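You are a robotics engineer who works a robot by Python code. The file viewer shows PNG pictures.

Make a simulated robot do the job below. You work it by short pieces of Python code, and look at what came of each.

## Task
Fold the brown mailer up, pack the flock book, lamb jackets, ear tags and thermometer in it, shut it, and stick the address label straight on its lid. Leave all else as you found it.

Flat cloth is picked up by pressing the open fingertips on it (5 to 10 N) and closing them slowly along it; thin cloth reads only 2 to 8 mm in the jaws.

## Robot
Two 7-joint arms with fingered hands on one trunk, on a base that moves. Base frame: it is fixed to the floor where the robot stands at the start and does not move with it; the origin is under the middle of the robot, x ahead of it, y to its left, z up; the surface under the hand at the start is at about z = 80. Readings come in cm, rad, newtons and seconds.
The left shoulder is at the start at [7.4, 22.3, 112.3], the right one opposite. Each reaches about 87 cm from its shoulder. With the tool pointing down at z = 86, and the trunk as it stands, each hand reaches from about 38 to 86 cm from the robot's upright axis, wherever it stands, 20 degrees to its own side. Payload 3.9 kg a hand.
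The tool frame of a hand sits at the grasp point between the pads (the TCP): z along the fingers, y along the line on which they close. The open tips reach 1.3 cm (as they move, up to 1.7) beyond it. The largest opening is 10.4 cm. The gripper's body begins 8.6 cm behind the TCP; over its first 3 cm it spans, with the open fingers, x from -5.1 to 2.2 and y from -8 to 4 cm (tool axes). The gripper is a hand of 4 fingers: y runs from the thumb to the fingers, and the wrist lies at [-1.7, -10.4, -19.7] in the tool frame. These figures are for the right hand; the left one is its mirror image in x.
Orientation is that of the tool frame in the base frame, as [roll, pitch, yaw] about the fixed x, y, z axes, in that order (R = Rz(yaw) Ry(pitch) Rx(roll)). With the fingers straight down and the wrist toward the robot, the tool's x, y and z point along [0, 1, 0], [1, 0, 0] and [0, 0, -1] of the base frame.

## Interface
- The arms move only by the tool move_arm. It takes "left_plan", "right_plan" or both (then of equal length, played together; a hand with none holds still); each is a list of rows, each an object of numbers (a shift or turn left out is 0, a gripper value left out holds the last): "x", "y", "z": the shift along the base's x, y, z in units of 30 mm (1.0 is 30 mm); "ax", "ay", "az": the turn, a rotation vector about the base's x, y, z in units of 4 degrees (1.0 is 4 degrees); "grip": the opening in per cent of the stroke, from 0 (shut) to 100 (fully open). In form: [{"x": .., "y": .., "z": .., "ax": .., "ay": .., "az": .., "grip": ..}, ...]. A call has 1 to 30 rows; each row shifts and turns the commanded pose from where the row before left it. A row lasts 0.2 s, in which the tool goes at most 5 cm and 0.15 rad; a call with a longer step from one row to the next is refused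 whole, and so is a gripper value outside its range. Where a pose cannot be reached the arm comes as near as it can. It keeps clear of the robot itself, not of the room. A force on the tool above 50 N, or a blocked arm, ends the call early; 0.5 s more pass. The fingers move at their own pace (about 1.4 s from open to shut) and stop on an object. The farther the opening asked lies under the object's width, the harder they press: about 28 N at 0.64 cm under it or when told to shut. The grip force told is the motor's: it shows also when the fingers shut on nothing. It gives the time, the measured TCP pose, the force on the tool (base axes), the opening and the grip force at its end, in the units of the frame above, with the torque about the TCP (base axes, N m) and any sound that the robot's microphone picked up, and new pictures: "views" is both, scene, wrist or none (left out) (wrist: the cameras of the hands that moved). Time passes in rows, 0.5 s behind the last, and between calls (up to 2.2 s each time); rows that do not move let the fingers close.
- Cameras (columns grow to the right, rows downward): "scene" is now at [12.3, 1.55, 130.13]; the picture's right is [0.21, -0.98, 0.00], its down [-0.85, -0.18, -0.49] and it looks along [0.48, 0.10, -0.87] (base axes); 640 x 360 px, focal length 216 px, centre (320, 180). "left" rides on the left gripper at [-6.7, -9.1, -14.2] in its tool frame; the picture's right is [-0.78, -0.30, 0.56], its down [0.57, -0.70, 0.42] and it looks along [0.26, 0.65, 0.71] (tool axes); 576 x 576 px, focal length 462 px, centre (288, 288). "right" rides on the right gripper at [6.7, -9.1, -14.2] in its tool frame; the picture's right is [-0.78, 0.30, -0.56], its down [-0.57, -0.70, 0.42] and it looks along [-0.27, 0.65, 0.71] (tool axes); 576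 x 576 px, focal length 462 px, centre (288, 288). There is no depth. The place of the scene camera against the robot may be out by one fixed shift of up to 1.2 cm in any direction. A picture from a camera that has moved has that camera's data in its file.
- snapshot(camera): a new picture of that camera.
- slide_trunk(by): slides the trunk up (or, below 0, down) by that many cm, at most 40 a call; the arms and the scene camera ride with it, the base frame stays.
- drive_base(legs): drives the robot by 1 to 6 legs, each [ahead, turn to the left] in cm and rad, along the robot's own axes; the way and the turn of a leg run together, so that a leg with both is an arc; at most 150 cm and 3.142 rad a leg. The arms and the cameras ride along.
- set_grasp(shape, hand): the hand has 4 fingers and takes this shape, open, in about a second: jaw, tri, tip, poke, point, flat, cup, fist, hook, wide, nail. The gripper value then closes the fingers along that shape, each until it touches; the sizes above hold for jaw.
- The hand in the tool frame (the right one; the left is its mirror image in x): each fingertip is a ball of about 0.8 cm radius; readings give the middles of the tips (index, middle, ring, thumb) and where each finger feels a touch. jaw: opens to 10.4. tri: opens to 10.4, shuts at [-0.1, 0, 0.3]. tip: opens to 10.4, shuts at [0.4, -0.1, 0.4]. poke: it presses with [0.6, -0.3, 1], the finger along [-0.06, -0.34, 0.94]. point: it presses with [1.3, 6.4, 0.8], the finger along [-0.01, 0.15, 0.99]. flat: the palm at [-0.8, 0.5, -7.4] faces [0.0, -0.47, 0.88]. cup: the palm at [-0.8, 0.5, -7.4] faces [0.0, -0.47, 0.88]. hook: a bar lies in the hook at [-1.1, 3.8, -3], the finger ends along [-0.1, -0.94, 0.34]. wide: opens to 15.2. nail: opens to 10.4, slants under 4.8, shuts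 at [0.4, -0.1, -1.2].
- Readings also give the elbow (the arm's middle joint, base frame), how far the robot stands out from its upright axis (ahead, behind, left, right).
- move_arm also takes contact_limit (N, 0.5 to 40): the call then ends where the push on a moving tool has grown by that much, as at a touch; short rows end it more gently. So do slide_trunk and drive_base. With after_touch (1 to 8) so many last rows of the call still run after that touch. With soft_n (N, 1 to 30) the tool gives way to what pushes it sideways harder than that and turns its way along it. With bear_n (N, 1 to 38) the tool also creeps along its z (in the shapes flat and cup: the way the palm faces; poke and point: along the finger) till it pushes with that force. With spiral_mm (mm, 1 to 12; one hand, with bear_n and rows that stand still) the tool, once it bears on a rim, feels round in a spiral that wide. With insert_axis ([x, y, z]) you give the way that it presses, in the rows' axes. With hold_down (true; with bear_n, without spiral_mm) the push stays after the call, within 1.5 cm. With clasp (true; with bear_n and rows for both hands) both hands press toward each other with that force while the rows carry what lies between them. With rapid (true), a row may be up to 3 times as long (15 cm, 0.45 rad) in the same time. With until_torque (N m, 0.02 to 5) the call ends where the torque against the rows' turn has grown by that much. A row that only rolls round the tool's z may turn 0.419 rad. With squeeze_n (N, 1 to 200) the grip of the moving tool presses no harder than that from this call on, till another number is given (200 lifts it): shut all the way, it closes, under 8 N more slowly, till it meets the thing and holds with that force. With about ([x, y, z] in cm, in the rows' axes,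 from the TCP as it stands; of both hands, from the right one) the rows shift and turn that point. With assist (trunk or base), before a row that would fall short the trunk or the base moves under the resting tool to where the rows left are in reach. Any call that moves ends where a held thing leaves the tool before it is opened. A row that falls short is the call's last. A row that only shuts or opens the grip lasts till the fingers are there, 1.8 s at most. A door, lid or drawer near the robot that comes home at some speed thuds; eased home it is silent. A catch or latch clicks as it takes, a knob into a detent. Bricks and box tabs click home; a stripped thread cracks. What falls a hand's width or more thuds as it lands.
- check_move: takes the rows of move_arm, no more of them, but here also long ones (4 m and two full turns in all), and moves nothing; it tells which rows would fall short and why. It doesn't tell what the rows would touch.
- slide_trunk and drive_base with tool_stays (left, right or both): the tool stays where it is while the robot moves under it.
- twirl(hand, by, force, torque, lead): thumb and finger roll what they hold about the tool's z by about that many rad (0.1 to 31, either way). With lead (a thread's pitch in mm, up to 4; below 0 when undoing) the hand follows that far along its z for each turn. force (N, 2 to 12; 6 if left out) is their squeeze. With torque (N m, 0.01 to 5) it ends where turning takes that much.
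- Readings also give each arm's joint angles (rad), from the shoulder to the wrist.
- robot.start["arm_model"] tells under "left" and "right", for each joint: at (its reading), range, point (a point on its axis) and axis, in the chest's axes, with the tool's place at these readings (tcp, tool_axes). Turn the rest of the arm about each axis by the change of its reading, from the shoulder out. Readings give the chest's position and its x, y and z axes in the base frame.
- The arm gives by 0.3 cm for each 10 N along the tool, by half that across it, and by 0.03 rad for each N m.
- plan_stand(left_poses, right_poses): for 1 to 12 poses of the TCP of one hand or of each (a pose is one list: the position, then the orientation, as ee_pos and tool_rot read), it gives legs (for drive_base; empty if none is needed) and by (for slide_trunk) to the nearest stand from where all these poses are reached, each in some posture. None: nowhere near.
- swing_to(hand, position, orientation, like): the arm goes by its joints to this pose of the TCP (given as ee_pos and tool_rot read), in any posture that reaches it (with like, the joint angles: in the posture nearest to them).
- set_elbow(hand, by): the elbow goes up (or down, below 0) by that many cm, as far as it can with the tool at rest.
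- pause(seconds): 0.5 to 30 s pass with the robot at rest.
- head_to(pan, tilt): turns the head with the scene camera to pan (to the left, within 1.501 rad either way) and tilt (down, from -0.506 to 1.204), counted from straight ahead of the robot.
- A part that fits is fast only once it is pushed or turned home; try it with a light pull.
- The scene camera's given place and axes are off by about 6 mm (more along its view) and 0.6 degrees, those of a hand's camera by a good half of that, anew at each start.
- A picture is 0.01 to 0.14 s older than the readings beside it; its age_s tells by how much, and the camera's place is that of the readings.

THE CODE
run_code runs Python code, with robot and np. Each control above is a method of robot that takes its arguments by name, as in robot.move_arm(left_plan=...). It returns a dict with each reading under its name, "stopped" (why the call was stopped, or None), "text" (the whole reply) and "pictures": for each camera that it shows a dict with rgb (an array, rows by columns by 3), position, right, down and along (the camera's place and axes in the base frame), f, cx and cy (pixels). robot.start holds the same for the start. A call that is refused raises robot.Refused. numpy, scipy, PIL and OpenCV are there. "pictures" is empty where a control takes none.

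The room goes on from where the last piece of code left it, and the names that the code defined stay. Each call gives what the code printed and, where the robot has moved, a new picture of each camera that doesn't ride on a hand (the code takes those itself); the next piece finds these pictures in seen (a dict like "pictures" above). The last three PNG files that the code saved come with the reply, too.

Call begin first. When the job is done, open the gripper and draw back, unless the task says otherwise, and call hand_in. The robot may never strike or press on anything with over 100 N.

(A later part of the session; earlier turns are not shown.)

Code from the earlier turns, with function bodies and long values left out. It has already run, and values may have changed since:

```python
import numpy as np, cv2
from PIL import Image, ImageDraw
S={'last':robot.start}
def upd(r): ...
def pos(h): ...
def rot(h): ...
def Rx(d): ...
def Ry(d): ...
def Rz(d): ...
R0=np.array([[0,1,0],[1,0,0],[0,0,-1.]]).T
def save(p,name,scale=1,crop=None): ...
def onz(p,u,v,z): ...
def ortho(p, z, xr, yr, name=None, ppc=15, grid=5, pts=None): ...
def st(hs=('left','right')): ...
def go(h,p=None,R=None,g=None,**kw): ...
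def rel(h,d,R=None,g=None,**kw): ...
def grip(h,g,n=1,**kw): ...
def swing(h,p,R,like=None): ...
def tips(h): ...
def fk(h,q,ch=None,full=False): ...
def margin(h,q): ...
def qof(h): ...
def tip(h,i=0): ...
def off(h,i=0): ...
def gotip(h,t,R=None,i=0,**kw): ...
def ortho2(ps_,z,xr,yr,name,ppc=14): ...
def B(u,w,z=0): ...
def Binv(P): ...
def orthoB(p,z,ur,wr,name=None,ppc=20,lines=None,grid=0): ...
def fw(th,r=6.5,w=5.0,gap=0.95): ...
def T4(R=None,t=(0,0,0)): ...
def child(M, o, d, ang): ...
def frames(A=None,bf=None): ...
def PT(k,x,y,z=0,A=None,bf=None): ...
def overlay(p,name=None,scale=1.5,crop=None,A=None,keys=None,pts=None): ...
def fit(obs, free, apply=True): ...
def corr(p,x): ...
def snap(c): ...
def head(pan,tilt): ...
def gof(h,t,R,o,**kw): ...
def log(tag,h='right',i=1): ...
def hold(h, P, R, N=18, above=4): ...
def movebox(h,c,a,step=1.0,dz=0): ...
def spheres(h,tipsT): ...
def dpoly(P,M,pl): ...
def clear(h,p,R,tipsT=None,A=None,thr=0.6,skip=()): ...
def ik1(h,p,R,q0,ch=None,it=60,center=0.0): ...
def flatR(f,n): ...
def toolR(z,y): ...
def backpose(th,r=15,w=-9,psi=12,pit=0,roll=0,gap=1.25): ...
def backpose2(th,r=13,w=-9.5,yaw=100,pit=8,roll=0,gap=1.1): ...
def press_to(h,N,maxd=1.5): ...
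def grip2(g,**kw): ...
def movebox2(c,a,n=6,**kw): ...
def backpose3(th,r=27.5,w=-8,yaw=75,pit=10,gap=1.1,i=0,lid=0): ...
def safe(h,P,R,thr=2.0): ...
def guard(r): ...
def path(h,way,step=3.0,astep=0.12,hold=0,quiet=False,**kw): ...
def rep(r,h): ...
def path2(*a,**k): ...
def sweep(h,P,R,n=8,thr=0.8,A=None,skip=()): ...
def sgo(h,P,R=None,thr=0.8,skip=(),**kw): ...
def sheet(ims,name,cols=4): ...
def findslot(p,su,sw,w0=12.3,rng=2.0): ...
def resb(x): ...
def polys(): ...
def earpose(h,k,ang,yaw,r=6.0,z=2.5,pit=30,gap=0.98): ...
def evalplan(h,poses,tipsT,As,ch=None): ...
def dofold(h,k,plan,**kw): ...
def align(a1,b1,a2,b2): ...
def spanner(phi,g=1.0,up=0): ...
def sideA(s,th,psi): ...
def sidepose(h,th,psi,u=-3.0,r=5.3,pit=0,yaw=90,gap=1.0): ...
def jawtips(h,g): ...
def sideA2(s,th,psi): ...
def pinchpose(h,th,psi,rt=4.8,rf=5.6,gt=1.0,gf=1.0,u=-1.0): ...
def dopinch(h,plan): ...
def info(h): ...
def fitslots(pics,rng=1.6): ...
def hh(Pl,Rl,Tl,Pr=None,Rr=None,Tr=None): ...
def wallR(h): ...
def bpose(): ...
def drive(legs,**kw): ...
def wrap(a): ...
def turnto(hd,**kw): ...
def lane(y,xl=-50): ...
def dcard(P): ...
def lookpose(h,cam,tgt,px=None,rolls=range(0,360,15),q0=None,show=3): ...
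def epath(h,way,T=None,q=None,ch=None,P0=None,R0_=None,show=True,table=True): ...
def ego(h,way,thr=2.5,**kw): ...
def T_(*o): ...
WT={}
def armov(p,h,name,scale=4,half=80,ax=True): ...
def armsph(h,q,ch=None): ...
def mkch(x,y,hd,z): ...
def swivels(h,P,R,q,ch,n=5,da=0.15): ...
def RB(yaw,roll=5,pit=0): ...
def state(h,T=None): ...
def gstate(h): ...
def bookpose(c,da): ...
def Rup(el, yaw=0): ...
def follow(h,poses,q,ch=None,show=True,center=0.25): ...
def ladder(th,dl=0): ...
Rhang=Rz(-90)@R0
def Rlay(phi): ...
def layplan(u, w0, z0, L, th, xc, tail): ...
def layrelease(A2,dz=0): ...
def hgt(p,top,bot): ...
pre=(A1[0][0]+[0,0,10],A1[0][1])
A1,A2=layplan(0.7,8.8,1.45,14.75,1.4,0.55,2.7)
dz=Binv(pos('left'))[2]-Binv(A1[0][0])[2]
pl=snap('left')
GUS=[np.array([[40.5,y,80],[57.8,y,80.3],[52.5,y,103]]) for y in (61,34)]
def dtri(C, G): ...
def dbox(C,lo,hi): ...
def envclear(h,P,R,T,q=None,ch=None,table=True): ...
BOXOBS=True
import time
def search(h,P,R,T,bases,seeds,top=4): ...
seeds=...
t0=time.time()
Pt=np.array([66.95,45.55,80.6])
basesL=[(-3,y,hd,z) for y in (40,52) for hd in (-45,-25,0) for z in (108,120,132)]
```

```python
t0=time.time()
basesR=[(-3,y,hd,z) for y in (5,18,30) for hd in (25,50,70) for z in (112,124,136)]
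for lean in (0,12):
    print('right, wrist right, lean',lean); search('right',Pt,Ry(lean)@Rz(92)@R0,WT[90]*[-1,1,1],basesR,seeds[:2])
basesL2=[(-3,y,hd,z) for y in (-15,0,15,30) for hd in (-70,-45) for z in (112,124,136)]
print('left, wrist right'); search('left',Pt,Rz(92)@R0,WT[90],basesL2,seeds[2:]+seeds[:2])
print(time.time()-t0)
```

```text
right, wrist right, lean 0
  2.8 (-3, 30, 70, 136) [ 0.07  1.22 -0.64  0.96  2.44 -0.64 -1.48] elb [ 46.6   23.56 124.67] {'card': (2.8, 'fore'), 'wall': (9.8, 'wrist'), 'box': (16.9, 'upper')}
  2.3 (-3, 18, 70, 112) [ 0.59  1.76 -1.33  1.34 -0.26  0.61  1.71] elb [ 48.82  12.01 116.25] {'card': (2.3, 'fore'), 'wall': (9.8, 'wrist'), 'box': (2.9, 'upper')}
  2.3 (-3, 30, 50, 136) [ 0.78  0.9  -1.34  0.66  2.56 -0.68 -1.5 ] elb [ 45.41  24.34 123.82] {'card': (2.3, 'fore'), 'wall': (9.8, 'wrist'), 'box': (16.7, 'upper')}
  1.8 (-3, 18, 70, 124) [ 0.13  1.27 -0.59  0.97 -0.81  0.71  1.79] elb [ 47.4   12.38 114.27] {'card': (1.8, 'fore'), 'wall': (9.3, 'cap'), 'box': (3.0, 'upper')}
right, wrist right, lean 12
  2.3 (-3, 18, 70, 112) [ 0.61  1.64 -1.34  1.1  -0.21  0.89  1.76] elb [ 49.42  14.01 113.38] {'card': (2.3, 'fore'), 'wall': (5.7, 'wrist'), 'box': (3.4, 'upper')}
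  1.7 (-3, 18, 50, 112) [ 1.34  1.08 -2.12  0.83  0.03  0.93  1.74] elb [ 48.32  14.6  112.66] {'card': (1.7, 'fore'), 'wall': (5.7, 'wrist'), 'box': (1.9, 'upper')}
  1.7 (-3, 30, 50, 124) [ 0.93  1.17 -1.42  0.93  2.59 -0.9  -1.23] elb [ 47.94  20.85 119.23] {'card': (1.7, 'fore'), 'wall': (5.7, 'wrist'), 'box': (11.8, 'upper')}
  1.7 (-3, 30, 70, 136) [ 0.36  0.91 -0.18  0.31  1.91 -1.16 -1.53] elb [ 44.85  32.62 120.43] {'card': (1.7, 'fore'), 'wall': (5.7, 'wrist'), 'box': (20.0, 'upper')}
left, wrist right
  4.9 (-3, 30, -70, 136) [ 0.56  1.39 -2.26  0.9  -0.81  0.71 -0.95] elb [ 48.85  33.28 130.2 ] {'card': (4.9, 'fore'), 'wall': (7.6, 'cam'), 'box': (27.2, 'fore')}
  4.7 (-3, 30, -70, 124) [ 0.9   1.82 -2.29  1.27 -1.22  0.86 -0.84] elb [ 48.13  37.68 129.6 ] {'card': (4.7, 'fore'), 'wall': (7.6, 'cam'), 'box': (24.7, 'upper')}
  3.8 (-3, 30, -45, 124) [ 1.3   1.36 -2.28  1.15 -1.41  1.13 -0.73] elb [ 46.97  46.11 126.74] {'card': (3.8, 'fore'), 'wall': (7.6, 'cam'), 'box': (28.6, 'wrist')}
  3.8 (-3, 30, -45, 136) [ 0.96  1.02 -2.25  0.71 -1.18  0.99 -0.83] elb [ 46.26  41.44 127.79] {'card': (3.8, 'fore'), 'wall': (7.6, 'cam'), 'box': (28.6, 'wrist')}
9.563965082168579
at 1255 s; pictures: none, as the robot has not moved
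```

```python
TJ=jawtips('left',100)
def rake(x,y,z=80.95,phi=35,yaw=2,lean=0):
    R=Rz(yaw)@Ry(lean)@Rx(phi)@Rz(-90)@R0
    return np.array([x,y,z])-R@TJ[1],R
bases=[(-3,y,hd,z) for y in (35,50) for hd in (-50,-30,0) for z in (128,138,147)]
for y in (37,55,68):
    print('y',y); search('left',*rake(67,y),TJ,bases,seeds[:2],top=5)
```

```text
y 37
  3.3 (-3, 35, -50, 128) [ 1.1   1.55 -2.06  1.22 -0.84  0.72  1.99] elb [ 46.72  52.41 130.67] {'card': (3.3, 'cam'), 'wall': (9.9, 'cap'), 'box': (31.4, 'cam')}
  3.3 (-3, 35, -50, 138) [ 1.16  1.18 -2.28  1.19  2.39 -0.48 -0.92] elb [ 48.36  43.45 135.91] {'card': (3.3, 'cam'), 'wall': (11.3, 'wrist'), 'box': (27.2, 'cap')}
  3.3 (-3, 35, -50, 147) [ 0.76  0.9  -1.85  0.66  2.32 -0.61 -1.07] elb [ 44.73  42.07 133.39] {'card': (3.3, 'cam'), 'wall': (11.3, 'wrist'), 'box': (27.1, 'fore')}
  3.3 (-3, 35, -30, 128) [ 1.28  1.01 -2.07  0.92 -0.88  0.87  2.03] elb [ 44.2   54.44 126.78] {'card': (3.3, 'cam'), 'wall': (9.6, 'cap'), 'box': (31.4, 'cam')}
  3.3 (-3, 35, -30, 138) [ 1.03  0.73 -2.04  0.48 -0.71  0.85  1.84] elb [ 42.18  50.17 127.26] {'card': (3.3, 'cam'), 'wall': (10.9, 'cap'), 'box': (31.4, 'cam')}
y 55
  3.4 (-3, 35, -50, 128) [ 1.04  1.74 -2.06  1.42  2.26 -0.63 -1.2 ] elb [ 44.25  57.04 133.18] {'card': (3.4, 'cam'), 'wall': (11.3, 'wrist'), 'box': (36.8, 'upper')}
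  3.4 (-3, 35, -50, 138) [ 0.7   1.43 -1.85  1.07  2.46 -0.57 -1.37] elb [ 46.04  53.51 134.34] {'card': (3.4, 'cam'), 'wall': (11.3, 'wrist'), 'box': (40.6, 'fore')}
  3.4 (-3, 35, -30, 128) [ 1.13  1.33 -2.03  0.97 -0.78  0.84  1.67] elb [ 41.08  63.57 127.8 ] {'card': (3.4, 'cam'), 'wall': (11.3, 'wrist'), 'box': (43.7, 'upper')}
  3.4 (-3, 35, -30, 138) [ 1.12  0.95 -2.23  0.84  2.53 -0.67 -1.33] elb [ 43.31  54.98 132.1 ] {'card': (3.4, 'cam'), 'wall': (11.3, 'wrist'), 'box': (40.4, 'fore')}
  3.4 (-3, 50, -50, 128) [ 1.06  1.59 -2.06  1.23 -0.8   0.7   1.91] elb [ 46.15  68.79 131.04] {'card': (3.4, 'cam'), 'wall': (10.4, 'cap'), 'box': (45.5, 'idxP')}
y 68
  4.4 (-3, 35, -50, 128) [ 0.4   1.7  -1.54  1.05  2.58 -0.78 -1.68] elb [ 43.14  59.52 129.69] {'card': (4.4, 'cam'), 'wall': (11.3, 'wrist'), 'box': (37.2, 'upper')}
  4.4 (-3, 35, -50, 138) [ 0.2   1.28 -1.17  0.56  2.39 -0.86 -1.74] elb [ 42.4   57.16 127.72] {'card': (4.4, 'cam'), 'wall': (11.1, 'cap'), 'box': (41.9, 'upper')}
  4.4 (-3, 50, -50, 128) [ 0.9   1.73 -2.12  1.2  -0.47  0.66  1.48] elb [ 44.03  72.73 131.97] {'card': (4.4, 'cam'), 'wall': (11.3, 'wrist'), 'box': (48.3, 'upper')}
  4.4 (-3, 50, -50, 138) [ 0.75  1.42 -1.88  1.12  2.4  -0.55 -1.29] elb [ 46.31  67.96 134.72] {'card': (4.4, 'cam'), 'wall': (11.3, 'wrist'), 'box': (52.5, 'fore')}
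  4.4 (-3, 50, -50, 147) [ 0.44  0.91 -1.33  0.33  2.25 -0.78 -1.53] elb [ 42.04  62.55 129.88] {'card': (4.4, 'cam'), 'wall': (11.3, 'wrist'), 'box': (49.2, 'fore')}
at 1255 s; pictures: none, as the robot has not moved
```

```python
def parts(h,P,R,T,q,ch=None):
    sp=[(n,P+R@c,r) for n,c,r in spheres(h,T)]+armsph(h,q,ch)
    C=np.array([s[1] for s in sp]);r=np.array([s[2] for s in sp]);d=np.minimum(dcard(C),np.minimum(dtri(C,GUS[0]),dtri(C,GUS[1])))-r
    o={}
    for (n,_,_),v in zip(sp,d):
        if n in('cam','fore','cap','wrist','upper'): o[n]=round(min(o.get(n,99),float(v)),1)
    return o
for b in [(-3,42,-45,138),(-3,42,-55,140),(-3,45,-65,140)]:
    ch=mkch(*b);print(b)
    for y in (37,52,68):
        P,R=rake(67,y,lean=4)
        q,e=ik1('left',P,R,np.array([0.9,1.3,-1.9,1.1,2.4,-0.6,-1.2]),ch,center=0.3)
        sw=swivels('left',P,R,q,ch,n=5,da=0.2)
        print('  y',y,q,'%.3f'%e,parts('left',P,R,TJ,q,ch)); print('       ',[(round(fk('left',s,ch,True)[2][3][2]),parts('left',P,R,TJ,s,ch)['fore']) for s in sw])
```

```text
(-3, 42, -45, 138)
  y 37 [ 0.81  1.02 -1.43  0.99  1.73 -0.91 -0.7 ] 0.000 {'wrist': 9.3, 'cam': 4.4, 'upper': 17.1, 'fore': 3.4, 'cap': 5.3}
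        [(132, 5.1), (132, 4.7), (132, 4.3), (130, 3.9), (128, 3.4), (126, 2.6), (123, 1.9), (121, 1.0), (118, 0.0), (117, -0.6)]
  y 52 [ 0.61  1.27 -1.37  1.1   1.85 -0.83 -0.94] 0.000 {'wrist': 9.4, 'cam': 4.5, 'upper': 19.6, 'fore': 4.2, 'cap': 6.7}
        [(134, 6.4), (134, 5.9), (133, 5.4), (132, 4.8), (131, 4.2), (129, 3.5), (126, 2.7), (123, 1.8), (120, 0.6), (118, -0.4)]
  y 68 [ 0.32  1.27 -1.06  0.81  1.98 -0.92 -1.39] 0.000 {'wrist': 9.6, 'cam': 5.3, 'upper': 18.9, 'fore': 4.5, 'cap': 9.7}
        [(130, 5.9), (130, 5.6), (130, 5.1), (129, 4.5), (127, 3.8), (125, 2.9), (123, 2.0), (121, 1.2), (119, 0.8)]
(-3, 42, -55, 140)
  y 37 [ 0.63  1.19 -1.38  1.06  1.82 -0.8  -0.73] 0.000 {'wrist': 9.3, 'cam': 4.4, 'upper': 19.1, 'fore': 4.0, 'cap': 5.4}
        [(134, 5.8), (134, 5.3), (134, 4.9), (133, 4.4), (131, 4.0), (129, 3.5), (126, 2.8), (124, 1.9), (121, 1.0), (119, 0.1)]
  y 52 [ 0.34  1.36 -1.22  1.08  1.98 -0.75 -1.03] 0.000 {'wrist': 9.4, 'cam': 4.5, 'upper': 21.0, 'fore': 5.0, 'cap': 7.2}
        [(134, 6.6), (134, 6.1), (134, 5.6), (132, 5.0), (131, 4.3), (129, 3.6), (126, 2.7), (123, 1.8), (120, 0.6)]
  y 68 [ 0.03  1.21 -0.74  0.62  2.   -0.94 -1.54] 0.000 {'wrist': 9.6, 'cam': 5.3, 'upper': 18.1, 'fore': 4.7, 'cap': 10.7}
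        [(128, 5.5), (128, 5.4), (128, 5.2), (128, 4.7), (127, 4.1), (125, 3.4), (124, 2.8), (122, 2.4), (122, 2.3)]
(-3, 45, -65, 140)
  y 37 [ 0.46  1.32 -1.31  1.11  1.93 -0.73 -0.73] 0.000 {'wrist': 9.3, 'cam': 4.4, 'upper': 20.2, 'fore': 4.3, 'cap': 5.5}
        [(135, 5.6), (134, 5.2), (134, 4.7), (132, 4.3), (131, 3.9), (128, 3.4), (126, 2.6), (123, 1.7), (120, 0.5)]
  y 52 [ 0.08  1.43 -1.07  1.1   2.11 -0.68 -1.07] 0.000 {'wrist': 9.4, 'cam': 4.5, 'upper': 21.8, 'fore': 5.5, 'cap': 7.4}
        [(135, 7.0), (135, 6.5), (134, 6.0), (134, 5.5), (132, 4.9), (131, 4.2), (128, 3.3), (125, 2.3), (121, 1.1)]
  y 68 [-0.26  1.23 -0.54  0.67  2.09 -0.9  -1.54] 0.000 {'wrist': 9.6, 'cam': 5.3, 'upper': 18.6, 'fore': 5.1, 'cap': 10.7}
        [(129, 6.0), (129, 5.9), (129, 5.6), (129, 5.1), (128, 4.4), (126, 3.6), (124, 2.9), (122, 2.3), (121, 1.9)]
at 1255 s; pictures: none, as the robot has not moved
```

```python
for b in [(-3,42,-55,138),(-3,40,-55,132)]:
    ch=mkch(*b);print(b)
    for y in (37,52,68):
        P,R=rake(67,y,lean=4)
        q,e=ik1('left',P,R,np.array([0.9,1.3,-1.6,1.1,-1.1,0.7,2.1]),ch,center=0.3)
        sw=swivels('left',P,R,q,ch,n=5,da=0.2)
        print('  y',y,q,'%.3f'%e,parts('left',P,R,TJ,q,ch)); print('       ',[(round(fk('left',s,ch,True)[2][3][2]),parts('left',P,R,TJ,s,ch)['fore']) for s in sw])
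```

```text
(-3, 42, -55, 138)
  y 37 [ 0.6   1.21 -1.46  0.75 -0.96  0.86  1.96] 0.000 {'wrist': 9.3, 'cam': 4.4, 'upper': 17.1, 'fore': 6.5, 'cap': 13.0}
        [(133, 7.3), (131, 7.1), (130, 6.9), (129, 6.5), (127, 5.8), (126, 5.0), (124, 4.1), (122, 3.1), (120, 2.0)]
  y 52 [ 0.32  1.38 -1.41  0.82 -0.69  0.78  1.63] 0.000 {'wrist': 9.4, 'cam': 4.5, 'upper': 19.5, 'fore': 5.9, 'cap': 10.8}
        [(134, 6.0), (134, 6.1), (133, 6.2), (132, 6.1), (131, 5.9), (129, 5.4), (128, 4.9), (126, 4.2), (124, 3.4), (122, 2.4)]
  y 68 [ 0.09  1.3  -1.51  0.49 -0.19  0.91  1.14] 0.000 {'wrist': 9.6, 'cam': 5.3, 'upper': 17.8, 'fore': 4.0, 'cap': 9.9}
        [(130, 4.1), (129, 4.2), (129, 4.2), (128, 4.0), (127, 3.7), (126, 3.3), (125, 3.0), (124, 2.8), (124, 2.6)]
(-3, 40, -55, 132)
  y 37 [ 0.62  1.43 -1.46  1.   -0.99  0.87  2.03] 0.000 {'wrist': 9.3, 'cam': 4.4, 'upper': 16.5, 'fore': 6.6, 'cap': 13.4}
        [(132, 7.5), (131, 7.3), (130, 7.0), (128, 6.6), (127, 5.8), (125, 4.9), (122, 3.7), (119, 2.1), (117, 0.4)]
  y 52 [ 0.31  1.6  -1.42  1.04 -0.66  0.78  1.64] 0.000 {'wrist': 9.4, 'cam': 4.5, 'upper': 19.4, 'fore': 5.9, 'cap': 10.9}
        [(133, 6.1), (132, 6.1), (132, 6.1), (131, 5.9), (129, 5.5), (128, 5.0), (126, 4.3), (124, 3.2), (121, 1.8)]
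  y 68 [ 0.03  1.55 -1.48  0.77 -0.18  0.87  1.13] 0.000 {'wrist': 9.6, 'cam': 5.3, 'upper': 18.2, 'fore': 4.4, 'cap': 9.8}
        [(130, 4.1), (130, 4.3), (129, 4.4), (129, 4.4), (128, 4.2), (126, 3.9), (125, 3.6), (124, 3.1), (122, 2.7)]
at 1255 s; pictures: none, as the robot has not moved
```

```python
sgo('left',np.array([20,14,104.]),Rhang,step=3)
r=upd(robot.slide_trunk(by=139-S['last']['chest position'][2])); print(pos('left'),pos('right'))
lane(42,xl=-50)
drive([[-5-bpose()[0],0]]); print(pos('left')); state('left')
drive([[0,np.radians(-55)-bpose()[2]]],contact_limit=10); print(pos('left'),S['last']['chest position']); state('left')
ps=head(0.95,0.8); save(ps,'/workdir/a.png',2)
```

```text
L p [ 20.17  14.12 103.97] rpy [179.8   0.   -0.1] F [0.4, -0.4, -0.6] op 4.23 gf 0.1 mg 0.46  
[ 20.27  14.11 124.51] [-35.47 -55.64  60.81]
base [-49.81 -11.67  -0.  ] None []
base [-49.18  42.79   0.  ] None []
base [-5.39 42.75 -0.  ] None []
[ 40.74  68.45 124.51]
   q [ 0.85  1.71 -0.67  2.05  2.35 -1.24 -1.02] {'card': (19.5, 'ringT'), 'wall': (36.4, 'wrist'), 'table': (43.2, 'idxT'), 'box': (54.6, 'idxD')}
base [-5.19 42.77 -0.94] None []
[ 42.67  20.64 124.6 ] [-5.22, 42.7, 138.88]
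   q [ 0.85  1.71 -0.67  2.05  2.35 -1.24 -1.02] {'card': (19.3, 'thT'), 'wall': (26.7, 'wrist'), 'table': (43.3, 'idxT'), 'box': (15.7, 'ringT')}
at 1286 s; pictures: scene, a.png
```

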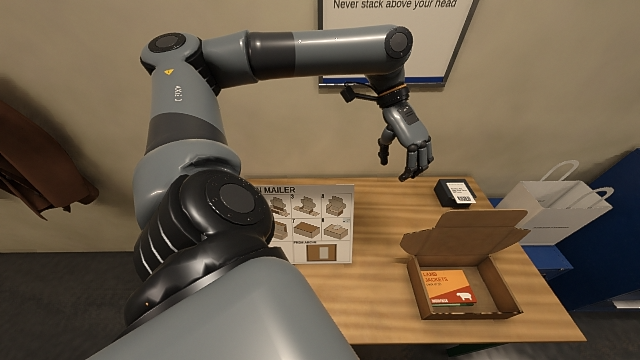

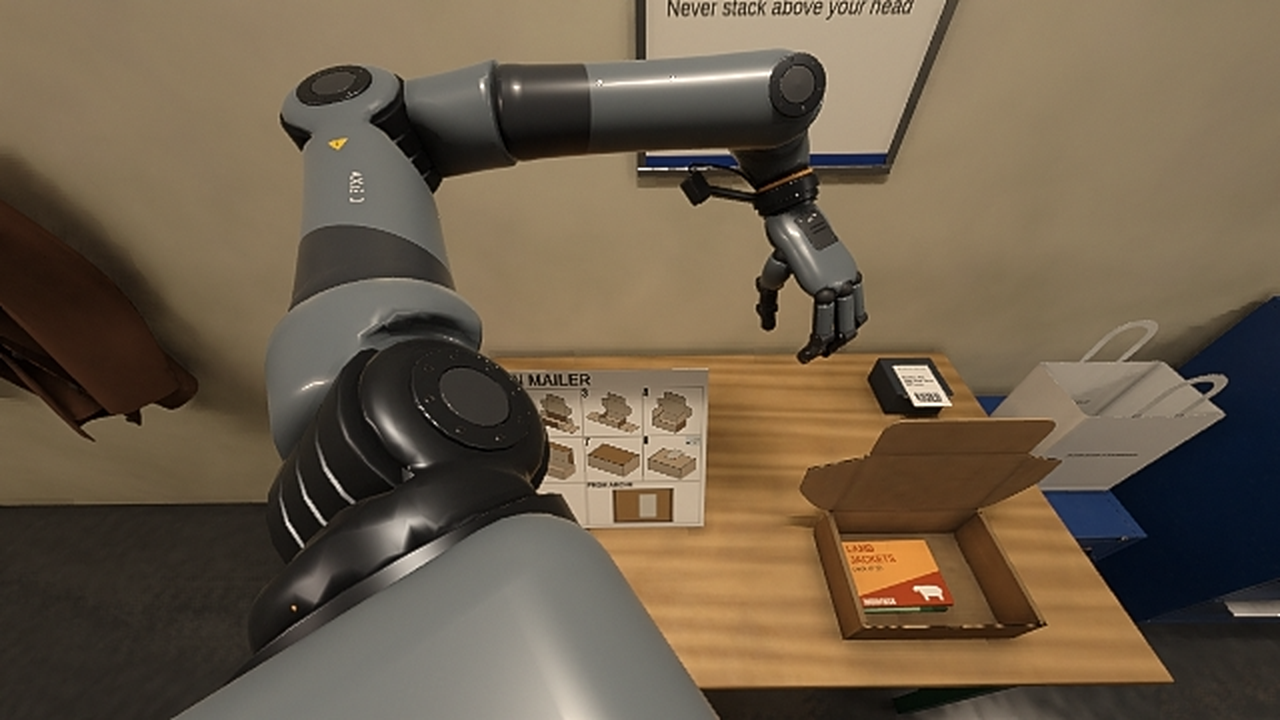

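```python
grip('left',100)
def pstate(): 
    h='left';print('   q',qof(h),'elb z %.0f'%S['last']['left_elbow'][2],parts(h,pos(h),rot(h),S['last']['left_fingertips'],qof(h)),'tip',tips(h)[1])
for w in (rake(60,28,116,lean=2),rake(68,33,112,lean=2),rake(68.5,35,100,lean=3),rake(68.5,35.5,92,lean=4)):
    ego('left',[w],step=2,thr=3,quiet=True); pstate()
pl=snap('left'); save(pl,'/workdir/b.png',1.2)
ps=snap('scene'); armov(ps,'left','/workdir/a.png',4,80)
```

```text
L p [ 42.63  20.64 124.62] rpy [179.9   0.2 -53.8] F [-0.04, -0.13, 0.04] op 9.53 gf 0.0 mg 0.46  
  path {'card': (9.0, 'idxT'), 'wall': (17.4, 'wrist'), 'table': (35.2, 'midT'), 'box': (14.5, 'ringT')} mg 0.46 err 0.000
   q [ 0.79  1.74 -0.82  1.85  1.8  -1.44 -0.24] elb z 145 {'wrist': 30.3, 'cam': 28.7, 'upper': 33.9, 'fore': 31.2, 'cap': 31.2} tip [ 59.85  28.28 115.95]
  path {'card': (8.9, 'idxT'), 'wall': (9.4, 'wrist'), 'table': (31.2, 'midT'), 'box': (27.5, 'idxD')} mg 0.59 err 0.000
   q [ 0.74  1.64 -0.85  1.53  1.76 -1.41 -0.51] elb z 143 {'wrist': 29.2, 'cam': 25.5, 'upper': 31.1, 'fore': 28.4, 'cap': 28.6} tip [ 68.07  32.96 112.14]
  path {'card': (10.3, 'idxD'), 'wall': (8.4, 'wrist'), 'table': (19.2, 'midT'), 'box': (31.6, 'idxP')} mg 0.65 err 0.000
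   q [ 0.62  1.51 -0.96  1.4   1.7  -1.21 -0.59] elb z 138 {'wrist': 19.5, 'cam': 14.4, 'upper': 26.7, 'fore': 18.1, 'cap': 17.9} tip [ 68.52  34.96 100.02]
  path {'card': (8.0, 'cam'), 'wall': (8.0, 'wrist'), 'table': (11.2, 'midT'), 'box': (31.5, 'cap')} mg 0.85 err 0.000
   q [ 0.59  1.35 -1.02  1.24  1.66 -1.1  -0.64] elb z 134 {'wrist': 14.1, 'cam': 7.9, 'upper': 22.6, 'fore': 11.6, 'cap': 11.5} tip [68.46 35.26 92.14]
at 1300 s; pictures: scene, b.png, a.png
```

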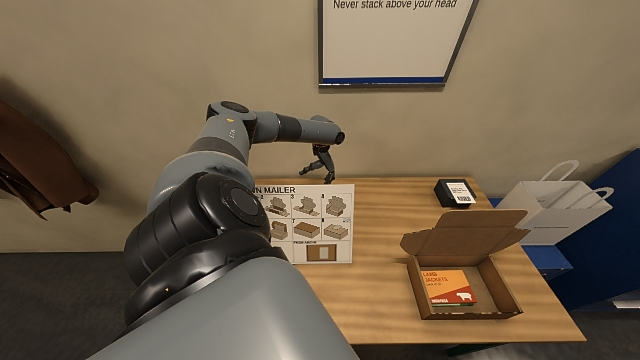

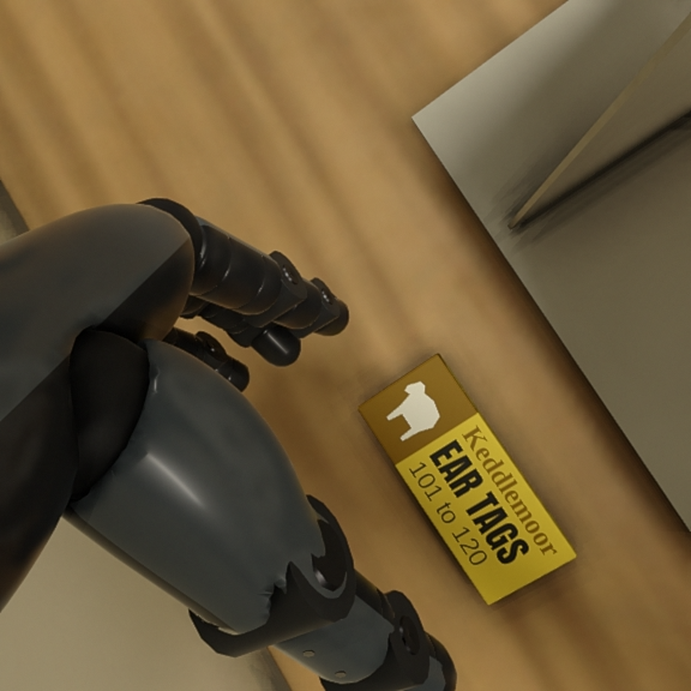

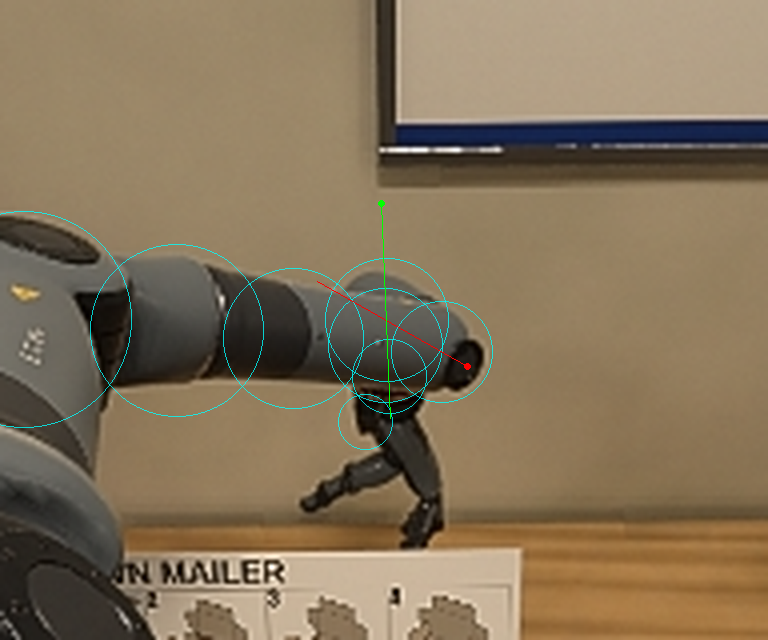

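```python
k=1/1.2
print([onz(pl,u*k,v*k,81.5) for u,v in ((439,353),(359,408),(489,604),(577,556))])
r=upd(robot.set_elbow(hand='left',by=5)); pstate()
for w in (rake(68.3,36,86,lean=4),rake(67.3,36.5,82.2,lean=4)):
    epath('left',[w],table=False)
    P,R=w; q,e=ik1('left',P,R,qof('left')); pr_=parts('left',P,R,TJ,q); assert min(pr_.values())>2.5,pr_
    go('left',P,R,step=1.0,quiet=True,contact_limit=3); pstate()
print(tips('left'))
pl=snap('left'); save(pl,'/workdir/b.png',1.2)
```

```text
[array([64.72, 38.94, 81.5 ]), array([70.26, 39.16, 81.5 ]), array([69.88, 51.97, 81.5 ]), array([64.44, 51.81, 81.5 ])]
   q [ 1.02  1.39 -1.69  1.22  1.99 -0.91 -0.71] elb z 139 {'wrist': 14.2, 'cam': 7.9, 'upper': 26.8, 'fore': 12.0, 'cap': 11.7} tip [68.57 35.53 92.07]
  path {'card': (4.8, 'cam'), 'wall': (8.1, 'wrist'), 'box': (29.7, 'cap')} mg 0.81 err 0.000
   q [ 0.9   1.22 -1.65  1.01  2.05 -0.86 -0.81] elb z 134 {'wrist': 11.4, 'cam': 4.8, 'upper': 22.4, 'fore': 8.0, 'cap': 8.4} tip [68.34 35.87 86.02]
  path {'card': (4.1, 'cam'), 'wall': (8.7, 'wrist'), 'box': (28.6, 'cap')} mg 0.80 err 0.000
   q [ 0.85  1.13 -1.66  0.9   2.1  -0.83 -0.87] elb z 132 {'wrist': 10.0, 'cam': 4.4, 'upper': 19.9, 'fore': 5.2, 'cap': 6.8} tip [67.43 36.29 82.25]
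[[65.22 36.44 82.67]
 [67.43 36.29 82.25]
 [69.87 36.1  82.36]
 [66.54 46.04 89.35]]
at 1309 s; pictures: scene, b.png
```

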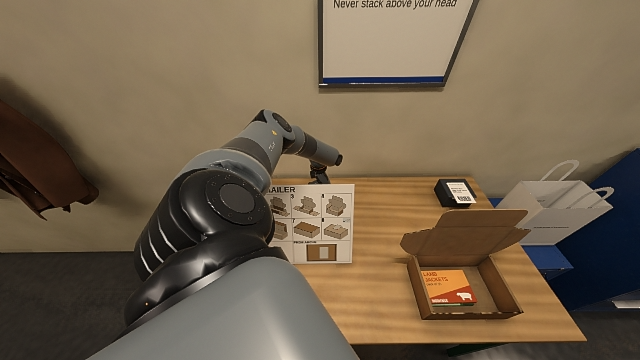

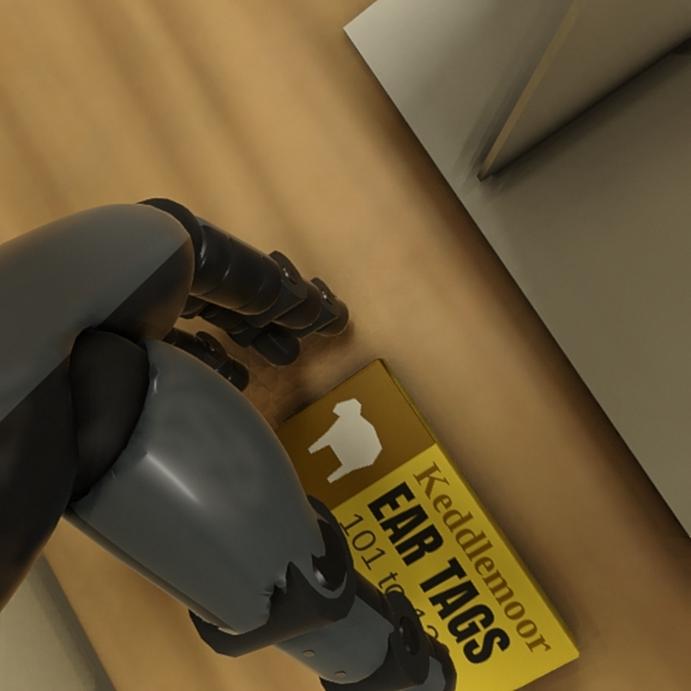

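```python
def rk(y,x=67.5,z=81.05,lim=4):
    P,R=rake(x,y,z,yaw=4,lean=2.5); q,e=ik1('left',P,R,qof('left')); pr_=parts('left',P,R,TJ,q); assert min(pr_.values())>2.5 and e<0.003,(pr_,e)
    go('left',P,R,step=0.5,quiet=True,contact_limit=lim); pstate(); r=S['last']; print('      ',r['left_contact_force'],[int(a is not None) for a in (r.get('left_touch') or [])],r['stopped'])
rk(37); rk(40); rk(44); rk(48)
pl=snap('left'); save(pl,'/workdir/b.png',1.2)
```

```text
q [ 0.84  1.14 -1.69  0.94  2.06 -0.76 -0.8 ] elb z 132 {'wrist': 9.0, 'cam': 4.1, 'upper': 19.8, 'fore': 3.8, 'cap': 5.5} tip [67.36 37.25 81.24]
       [-0.4, -0.4, 0.4] [] None
   q [ 0.8   1.18 -1.67  0.96  2.08 -0.74 -0.83] elb z 131 {'wrist': 8.9, 'cam': 4.2, 'upper': 20.1, 'fore': 3.9, 'cap': 5.8} tip [67.36 39.98 80.97]
       [0.7, -0.3, -0.1] [] None
   q [ 0.73  1.24 -1.63  0.98  2.12 -0.73 -0.92] elb z 132 {'wrist': 9.2, 'cam': 4.4, 'upper': 20.4, 'fore': 4.5, 'cap': 6.6} tip [67.56 44.07 80.99]
       [-0.7, -0.6, 0.2] [] None
   q [ 0.7   1.29 -1.65  0.98  2.19 -0.72 -1.01] elb z 132 {'wrist': 9.3, 'cam': 4.4, 'upper': 20.9, 'fore': 4.8, 'cap': 7.1} tip [67.54 48.13 81.06]
       [0.3, -0.7, -0.3] [] None
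at 1318 s; pictures: scene, b.png
```

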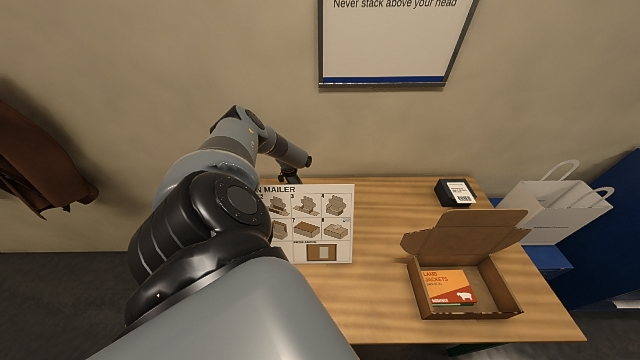

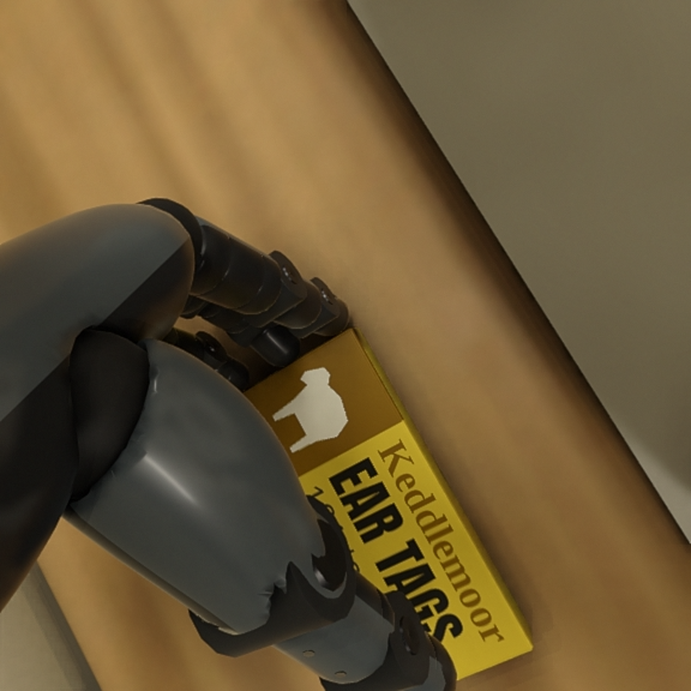

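```python
for y in (53,58,63): rk(y)
pa=snap('left')
rk(66); rk(69)
pl=snap('left')
Image.fromarray(np.hstack([pa['rgb'],pl['rgb']]).astype(np.uint8)).save('/workdir/b.png')
```

```text
q [ 0.59  1.33 -1.57  0.95  2.25 -0.72 -1.15] elb z 132 {'wrist': 9.2, 'cam': 4.3, 'upper': 21.0, 'fore': 4.9, 'cap': 7.8} tip [67.39 53.   81.24]
       [0.3, 0.5, 0.4] [] None
   q [ 0.49  1.34 -1.5   0.87  2.31 -0.74 -1.28] elb z 132 {'wrist': 9.2, 'cam': 4.4, 'upper': 20.6, 'fore': 5.0, 'cap': 8.7} tip [67.54 57.93 80.98]
       [-0.3, -0.2, 0.6] [] None
   q [ 0.4   1.31 -1.43  0.71  2.41 -0.82 -1.46] elb z 130 {'wrist': 9.2, 'cam': 4.3, 'upper': 19.7, 'fore': 5.3, 'cap': 9.9} tip [67.33 62.99 81.16]
       [0.3, -0.8, -0.4] [] None
   q [ 0.34  1.21 -1.32  0.48  2.42 -0.92 -1.58] elb z 127 {'wrist': 9.4, 'cam': 4.6, 'upper': 17.7, 'fore': 4.6, 'cap': 11.0} tip [67.51 66.29 81.04]
       [0.2, -0.1, 0.7] [] None
Traceback (most recent call last):
  File "code183", line 3, in <module>
    rk(66); rk(69)
            ~~^^^^
  File "code182", line 2, in rk
    P,R=rake(x,y,z,yaw=4,lean=2.5); q,e=ik1('left',P,R,qof('left')); pr_=parts('left',P,R,TJ,q); assert min(pr_.values())>2.5 and e<0.003,(pr_,e)
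                                                                                                        ^^^^^^^^^^^^^^^^^^^^^^^^^^^^^^^^^
AssertionError: ({'wrist': 9.5, 'cam': 5.6, 'upper': 16.6, 'fore': 3.3, 'cap': 10.7}, np.float64(0.0104640152072925))
at 1330 s; pictures: scene
```

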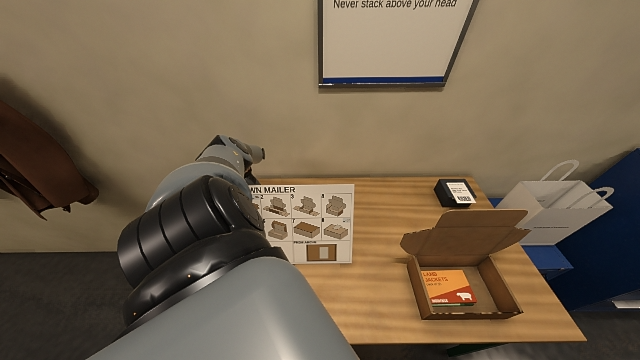

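```python
for i,w in enumerate((rake(67.7,64.5,82,yaw=4,lean=3),rake(68.5,64,92,yaw=4,lean=4),rake(68.5,62,102,lean=3),rake(66,56,115,lean=0))):
    P,R=w; q,e=ik1('left',P,R,qof('left')); pr_=parts('left',P,R,TJ,q); assert min(pr_.values())>2.5 and e<0.003,(pr_,e)
    go('left',P,R,step=1.2,quiet=True,hold=2); pstate()
    if i==1: pl=snap('left')
save(pl,'/workdir/b.png',1.2); ortho(pl,81.5,(56,80),(60,88),'/workdir/c.png',ppc=25,grid=2)
```

```text
q [ 0.37  1.31 -1.37  0.66  2.41 -0.86 -1.51] elb z 130 {'wrist': 9.6, 'cam': 4.1, 'upper': 19.7, 'fore': 6.0, 'cap': 10.7} tip [67.58 64.38 82.18]
   q [ 0.42  1.64 -1.38  1.03  2.37 -0.91 -1.37] elb z 139 {'wrist': 14.5, 'cam': 8.1, 'upper': 28.0, 'fore': 14.1, 'cap': 15.0} tip [68.55 63.98 92.02]
   q [ 0.48  1.93 -1.32  1.34  2.28 -0.97 -1.26] elb z 147 {'wrist': 21.0, 'cam': 16.1, 'upper': 36.2, 'fore': 21.3, 'cap': 21.3} tip [ 68.55  62.03 101.9 ]
   q [ 0.66  2.24 -1.22  1.7   2.19 -1.11 -1.02] elb z 154 {'wrist': 31.0, 'cam': 27.8, 'upper': 42.5, 'fore': 31.5, 'cap': 31.4} tip [ 66.08  56.03 115.12]
at 1341 s; pictures: scene, b.png, c.png
```

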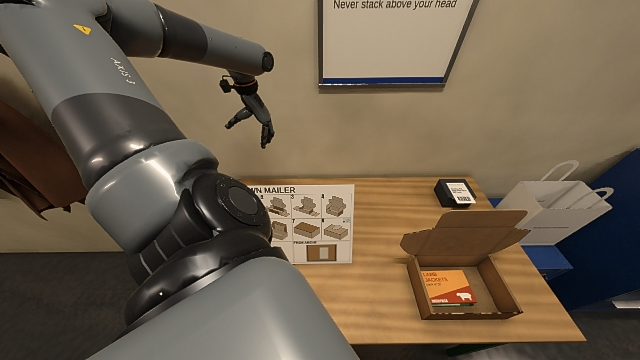

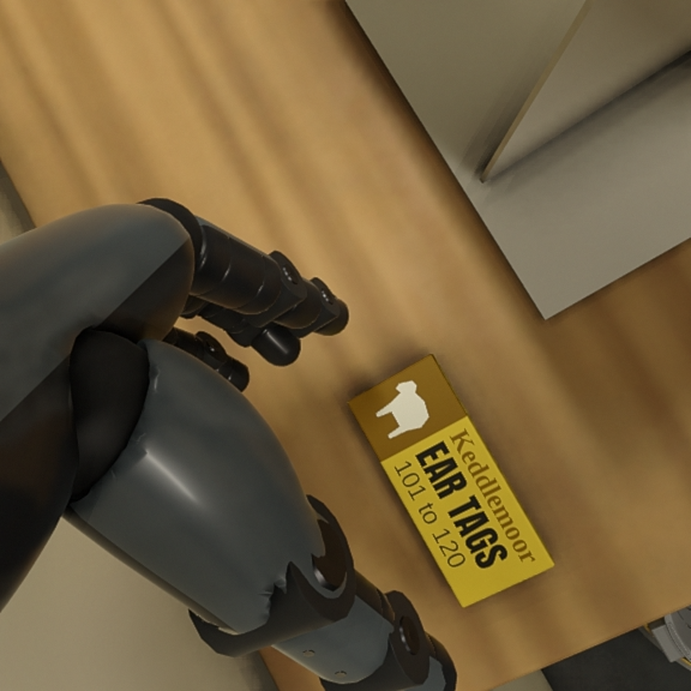

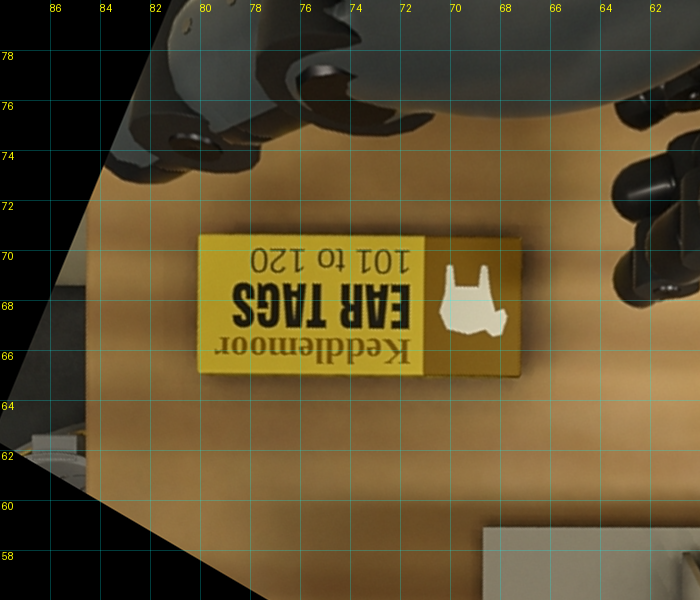

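```python
ego('left',[(np.array([52,34,122.]),Rz(-100)@R0)],step=2.5)
turnto(0); print(pos('left'))
ego('left',[(np.array([38,80,122.]),Rz(-10)@R0)],step=2.5)
drive([[-22,0]])
b=bpose(); tgt=np.array([-10,50.5]); d=tgt-b[:2]; hd=np.arctan2(d[1],d[0])
drive([[0,hd-b[2]],[np.linalg.norm(d),0],[0,-hd]])
drive([[-4-bpose()[0],0]]); print(pos('left')); state('left')
ego('left',[(np.array([56,96,119.]),RB(2.7))],hold=1)
r=upd(robot.slide_trunk(by=118-S['last']['chest position'][2])); st('left')
Pf,Rf=np.array([54,102,104.]),RB(42)
q1,e=ik1('left',Pf,Rf,np.array([1.29,1.78,-1.35,1.51,-1.72,1.,-2.24]));q0=qof('left')
for s in np.linspace(0,1,7):
    q=q0+(q1-q0)*s;P,R=fk('left',q);print(np.round(P),envclear('left',P,R,TJ,q))
```

```text
path {'card': (10.7, 'idxT'), 'wall': (13.4, 'wrist'), 'table': (34.9, 'midT'), 'box': (24.8, 'idxT')} mg 0.23 err 0.000
L p [ 51.85  34.27 121.98] rpy [180.   -0.4  -9.9] F [-0.8, -0.7, -0.2] op 9.53 gf 0.1 mg 0.26  
base [-5.49 42.66 -0.  ] None []
[ 34.9   83.95 122.03]
  path {'card': (19.7, 'idxT'), 'wall': (37.9, 'ringD'), 'table': (40.8, 'midT'), 'box': (65.7, 'upper')} mg 0.00 err 0.000
L p [ 38.03  79.99 121.93] rpy [-179.7   -0.2   80.2] F [0.2, -0.4, -0.1] op 9.53 gf 0.1 mg 0.00  
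base [-27.62  42.45   0.01] None []
base [-9.83 50.78 -0.01] None []
base [-3.62 50.58 -0.01] None []
[ 40.28  87.6  121.69]
   q [ 0.3   2.56 -0.62  2.48  1.95 -0.18  0.33] {'card': (22.9, 'idxT'), 'wall': (35.6, 'ringD'), 'table': (40.5, 'idxT'), 'box': (70.8, 'upper')}
  path {'card': (23.1, 'idxT'), 'wall': (20.6, 'ringD'), 'table': (39.3, 'idxT'), 'box': (70.9, 'upper')} mg 0.07 err 0.000
L p [ 55.46  96.05 119.23] rpy [179.8   4.8  92.5] F [0.6, 1.0, 1.0] op 9.53 gf 0.1 mg 0.71  
left p [55.6  95.99 98.32] rpy [179.8   4.7  92.5] F [1.1, 0.1, -0.8] open 9.53 gf 0.0 q [ 0.34  1.61 -0.41  1.81  1.4  -0.85  0.49] elb [  9.74 101.22 119.61]
t 1363.8 stopped None
[56. 96. 98.] {'card': (21.5, 'cam'), 'wall': (21.1, 'idxD'), 'table': (19.9, 'idxT'), 'box': (64.1, 'upper')}
[ 63. 102. 109.] {'card': (24.7, 'cap'), 'wall': (14.0, 'ringT'), 'table': (30.7, 'idxT'), 'box': (64.0, 'upper')}
[ 67. 100. 121.] {'card': (26.2, 'cap'), 'wall': (12.0, 'ringT'), 'table': (34.1, 'upper'), 'box': (63.8, 'upper')}
[ 67.  91. 126.] {'card': (23.2, 'ringP'), 'wall': (12.8, 'idxT'), 'table': (34.3, 'upper'), 'box': (63.7, 'upper')}
[ 65.  85. 121.] {'card': (20.1, 'ringT'), 'wall': (14.7, 'idxT'), 'table': (32.7, 'ringD'), 'box': (63.6, 'upper')}
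[ 61.  88. 111.] {'card': (15.8, 'thT'), 'wall': (18.1, 'idxT'), 'table': (26.4, 'ringT'), 'box': (63.5, 'upper')}
[ 54. 102. 104.] {'card': (24.0, 'cam'), 'wall': (23.6, 'idxD'), 'table': (26.3, 'thT'), 'box': (63.4, 'upper')}
at 1364 s; pictures: scene
```

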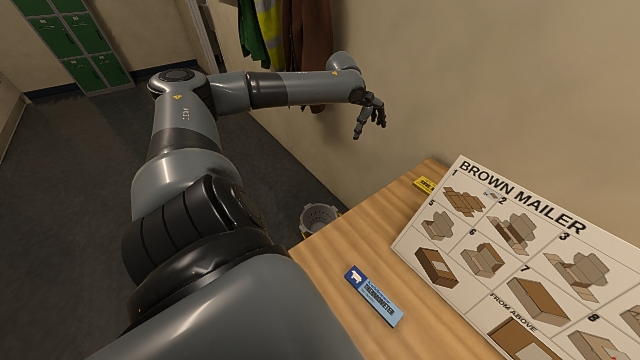

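```python
head(0.45,0.8)
swing('left',Pf,Rf,like=q1); grip('left',72)
Rg=RB(0,4,-0.5)
for w in ((np.array([59,92,98.]),RB(35)),(np.array([65,86,87.]),RB(22)),(np.array([67.6,79,84.2]),RB(8))):
    ego('left',[w],step=2,thr=2.5); state('left')
ego('left',[(np.array([67.8,73.4,83.2]),Rg)],step=1.0,thr=1.5,hold=2,contact_limit=3); state('left')
pl=snap('left'); ortho(pl,81.5,(56,80),(60,88),'/workdir/c.png',ppc=25,grid=2,pts=tips('left'))
```

```text
L p [ 53.99 102.06 104.12] rpy [-180.     4.9  132. ] F [0.2, -1.1, 0.6] op 9.53 gf 0.1 mg 0.75  
L p [ 54.02 101.99 103.98] rpy [-180.     4.9  132. ] F [-0.19, -0.04, 0.02] op 7.35 gf 0.1 mg 0.75  
  path {'card': (12.5, 'cam'), 'wall': (18.9, 'idxD'), 'table': (17.4, 'thT'), 'box': (63.5, 'upper')} mg 0.80 err 0.000
L p [58.81 91.83 98.08] rpy [-179.9    4.9  125.4] F [0.1, 0.3, -0.6] op 7.41 gf 0.0 mg 0.92  
   q [ 1.23  1.57 -1.3   1.54 -1.88  0.99 -2.08] {'card': (12.4, 'cam'), 'wall': (19.1, 'idxD'), 'table': (17.4, 'thT'), 'box': (63.4, 'upper')}
  path {'card': (7.7, 'cam'), 'wall': (12.5, 'idxD'), 'table': (5.8, 'thT'), 'box': (63.4, 'upper')} mg 0.75 err 0.000
L p [65.12 86.16 87.07] rpy [-179.9    5.2  111.8] F [-0.6, 0.1, 0.2] op 7.41 gf 0.0 mg 0.72  
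   q [ 1.12  1.23 -1.33  1.23 -1.9   0.74 -2.28] {'card': (7.9, 'cam'), 'wall': (12.4, 'idxD'), 'table': (5.9, 'thT'), 'box': (63.5, 'upper')}
  path {'card': (5.6, 'cam'), 'wall': (9.8, 'idxD'), 'table': (2.9, 'midT'), 'box': (59.8, 'cam')} mg 0.45 err 0.000
L p [67.67 79.09 84.26] rpy [179.7   4.8  97.7] F [0.0, 0.7, 0.0] op 7.41 gf 0.1 mg 0.46  
   q [ 1.11  1.05 -1.32  1.09 -1.82  0.66 -2.55] {'card': (5.6, 'cam'), 'wall': (9.7, 'idxD'), 'table': (3.0, 'midT'), 'box': (59.9, 'cam')}
  path {'card': (3.6, 'wrist'), 'wall': (9.4, 'ringD'), 'table': (2.0, 'thT'), 'box': (55.2, 'cam')} mg 0.38 err 0.000
L p [67.7  73.24 83.18] rpy [179.6   4.2  90.1] F [0.07, -0.2, -0.06] op 7.41 gf 0.0 mg 0.38  
   q [ 1.12  0.96 -1.32  1.08 -1.83  0.64 -2.62] {'card': (3.5, 'wrist'), 'wall': (9.5, 'ringD'), 'table': (1.9, 'midT'), 'box': (55.1, 'cam')}
at 1381 s; pictures: scene, c.png
```

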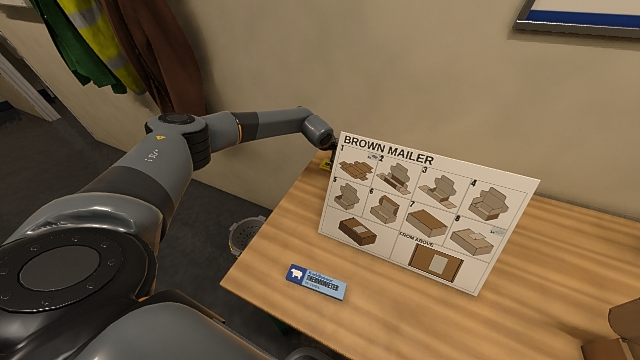

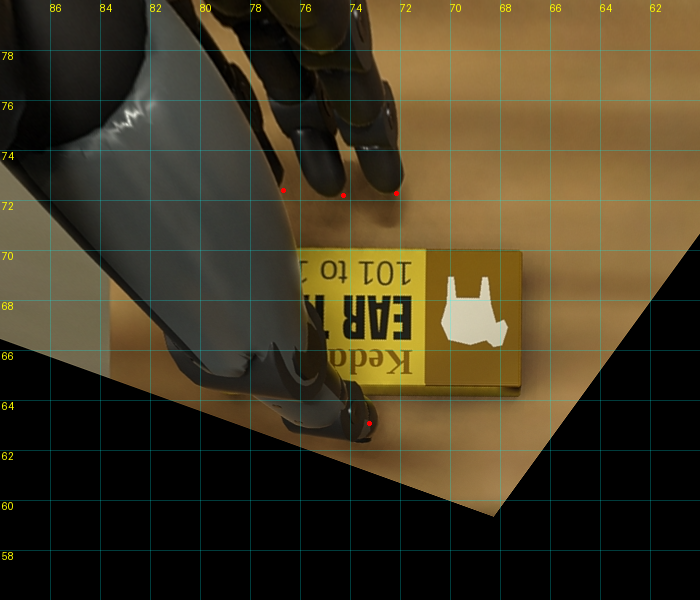

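```python
go('left',np.array([67.45,73.3,80.8]),Rg,step=0.2,contact_limit=2.5,hold=1); print(tips('left'))
rel('left',[0,0,0.08],hold=1)
grip('left',30,n=4,squeeze_n=12); gstate('left')
r=upd(robot.move_arm(left_plan=[{'z':0.1}]*4+[{'x':0.}]*3)); gstate('left'); print(pos('left'))
pa=snap('left')
for i in range(4):
    r=upd(robot.pause(seconds=8)); gstate('left')
    if r['left_gripper_force']<2: break
pb=snap('left')
Image.fromarray(np.hstack([pa['rgb'],pb['rgb']]).astype(np.uint8)).save('/workdir/b.png')
```

```text
L p [67.6  73.4  81.33] rpy [179.3   4.1  90.1] F [-0.8, 0.5, 2.0] op 7.41 gf 0.0 mg 0.38 -m-- contact stop in row 11 
[[72.16 72.29 81.07]
 [72.07 74.44 80.96]
 [72.28 76.81 81.15]
 [62.96 73.39 80.97]]
L p [67.59 73.4  81.35] rpy [179.5   4.2  90.1] F [-0.6, -1.0, 0.9] op 7.41 gf 0.0 mg 0.37 -m-- 
L p [67.6  73.4  81.33] rpy [179.6   4.2  90.1] F [-0.1, -0.05, 0.72] op 5.0 gf 11.6 mg 0.37 imrT 
  t 1386.0 F [-0.1, -0.05, 0.72] op 5.0 gf 11.6 None 
      tips [[3.23, 0.44], [3.26, 0.43], [3.22, 0.08], [-3.49, 0.3]] touch [[2.67, 0.42], [2.72, 0.37], [2.68, 0.19], [-2.92, 0.33]]
  t 1387.5 F [-0.06, 0.27, -0.38] op 4.98 gf 12.2 None 
      tips [[3.23, 0.44], [3.26, 0.43], [3.22, 0.08], [-3.49, 0.3]] touch [[2.74, 0.37], [2.75, 0.38], [2.64, 0.09], [-2.91, 0.31]]
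[67.71 73.48 82.63]
  t 1395.5 F [0.06, 0.07, -0.47] op 4.99 gf 12.3 None 
      tips [[3.23, 0.44], [3.26, 0.43], [3.33, 0.0], [-3.49, 0.3]] touch [[2.69, 0.42], [2.76, 0.43], [2.62, -0.03], [-2.88, 0.24]]
  t 1403.5 F [0.07, 0.05, -0.43] op 4.95 gf 11.7 None 
      tips [[3.23, 0.44], [3.26, 0.43], [3.33, 0.0], [-3.49, 0.3]] touch [[2.65, 0.41], [2.68, 0.42], [2.66, 0.09], [-2.85, 0.28]]
  t 1411.5 F [-0.02, 0.1, -0.56] op 4.95 gf 11.6 None 
      tips [[3.23, 0.44], [3.26, 0.43], [3.33, 0.0], [-3.49, 0.3]] touch [[2.72, 0.45], [2.69, 0.35], [2.63, 0.06], [-2.98, 0.27]]
  t 1419.5 F [-0.06, 0.01, -0.48] op 4.98 gf 11.7 None 
      tips [[3.23, 0.44], [3.26, 0.43], [3.33, 0.0], [-3.49, 0.3]] touch [[2.66, 0.4], [2.73, 0.43], [2.7, -0.03], [-2.87, 0.32]]
at 1420 s; pictures: scene, b.png
```

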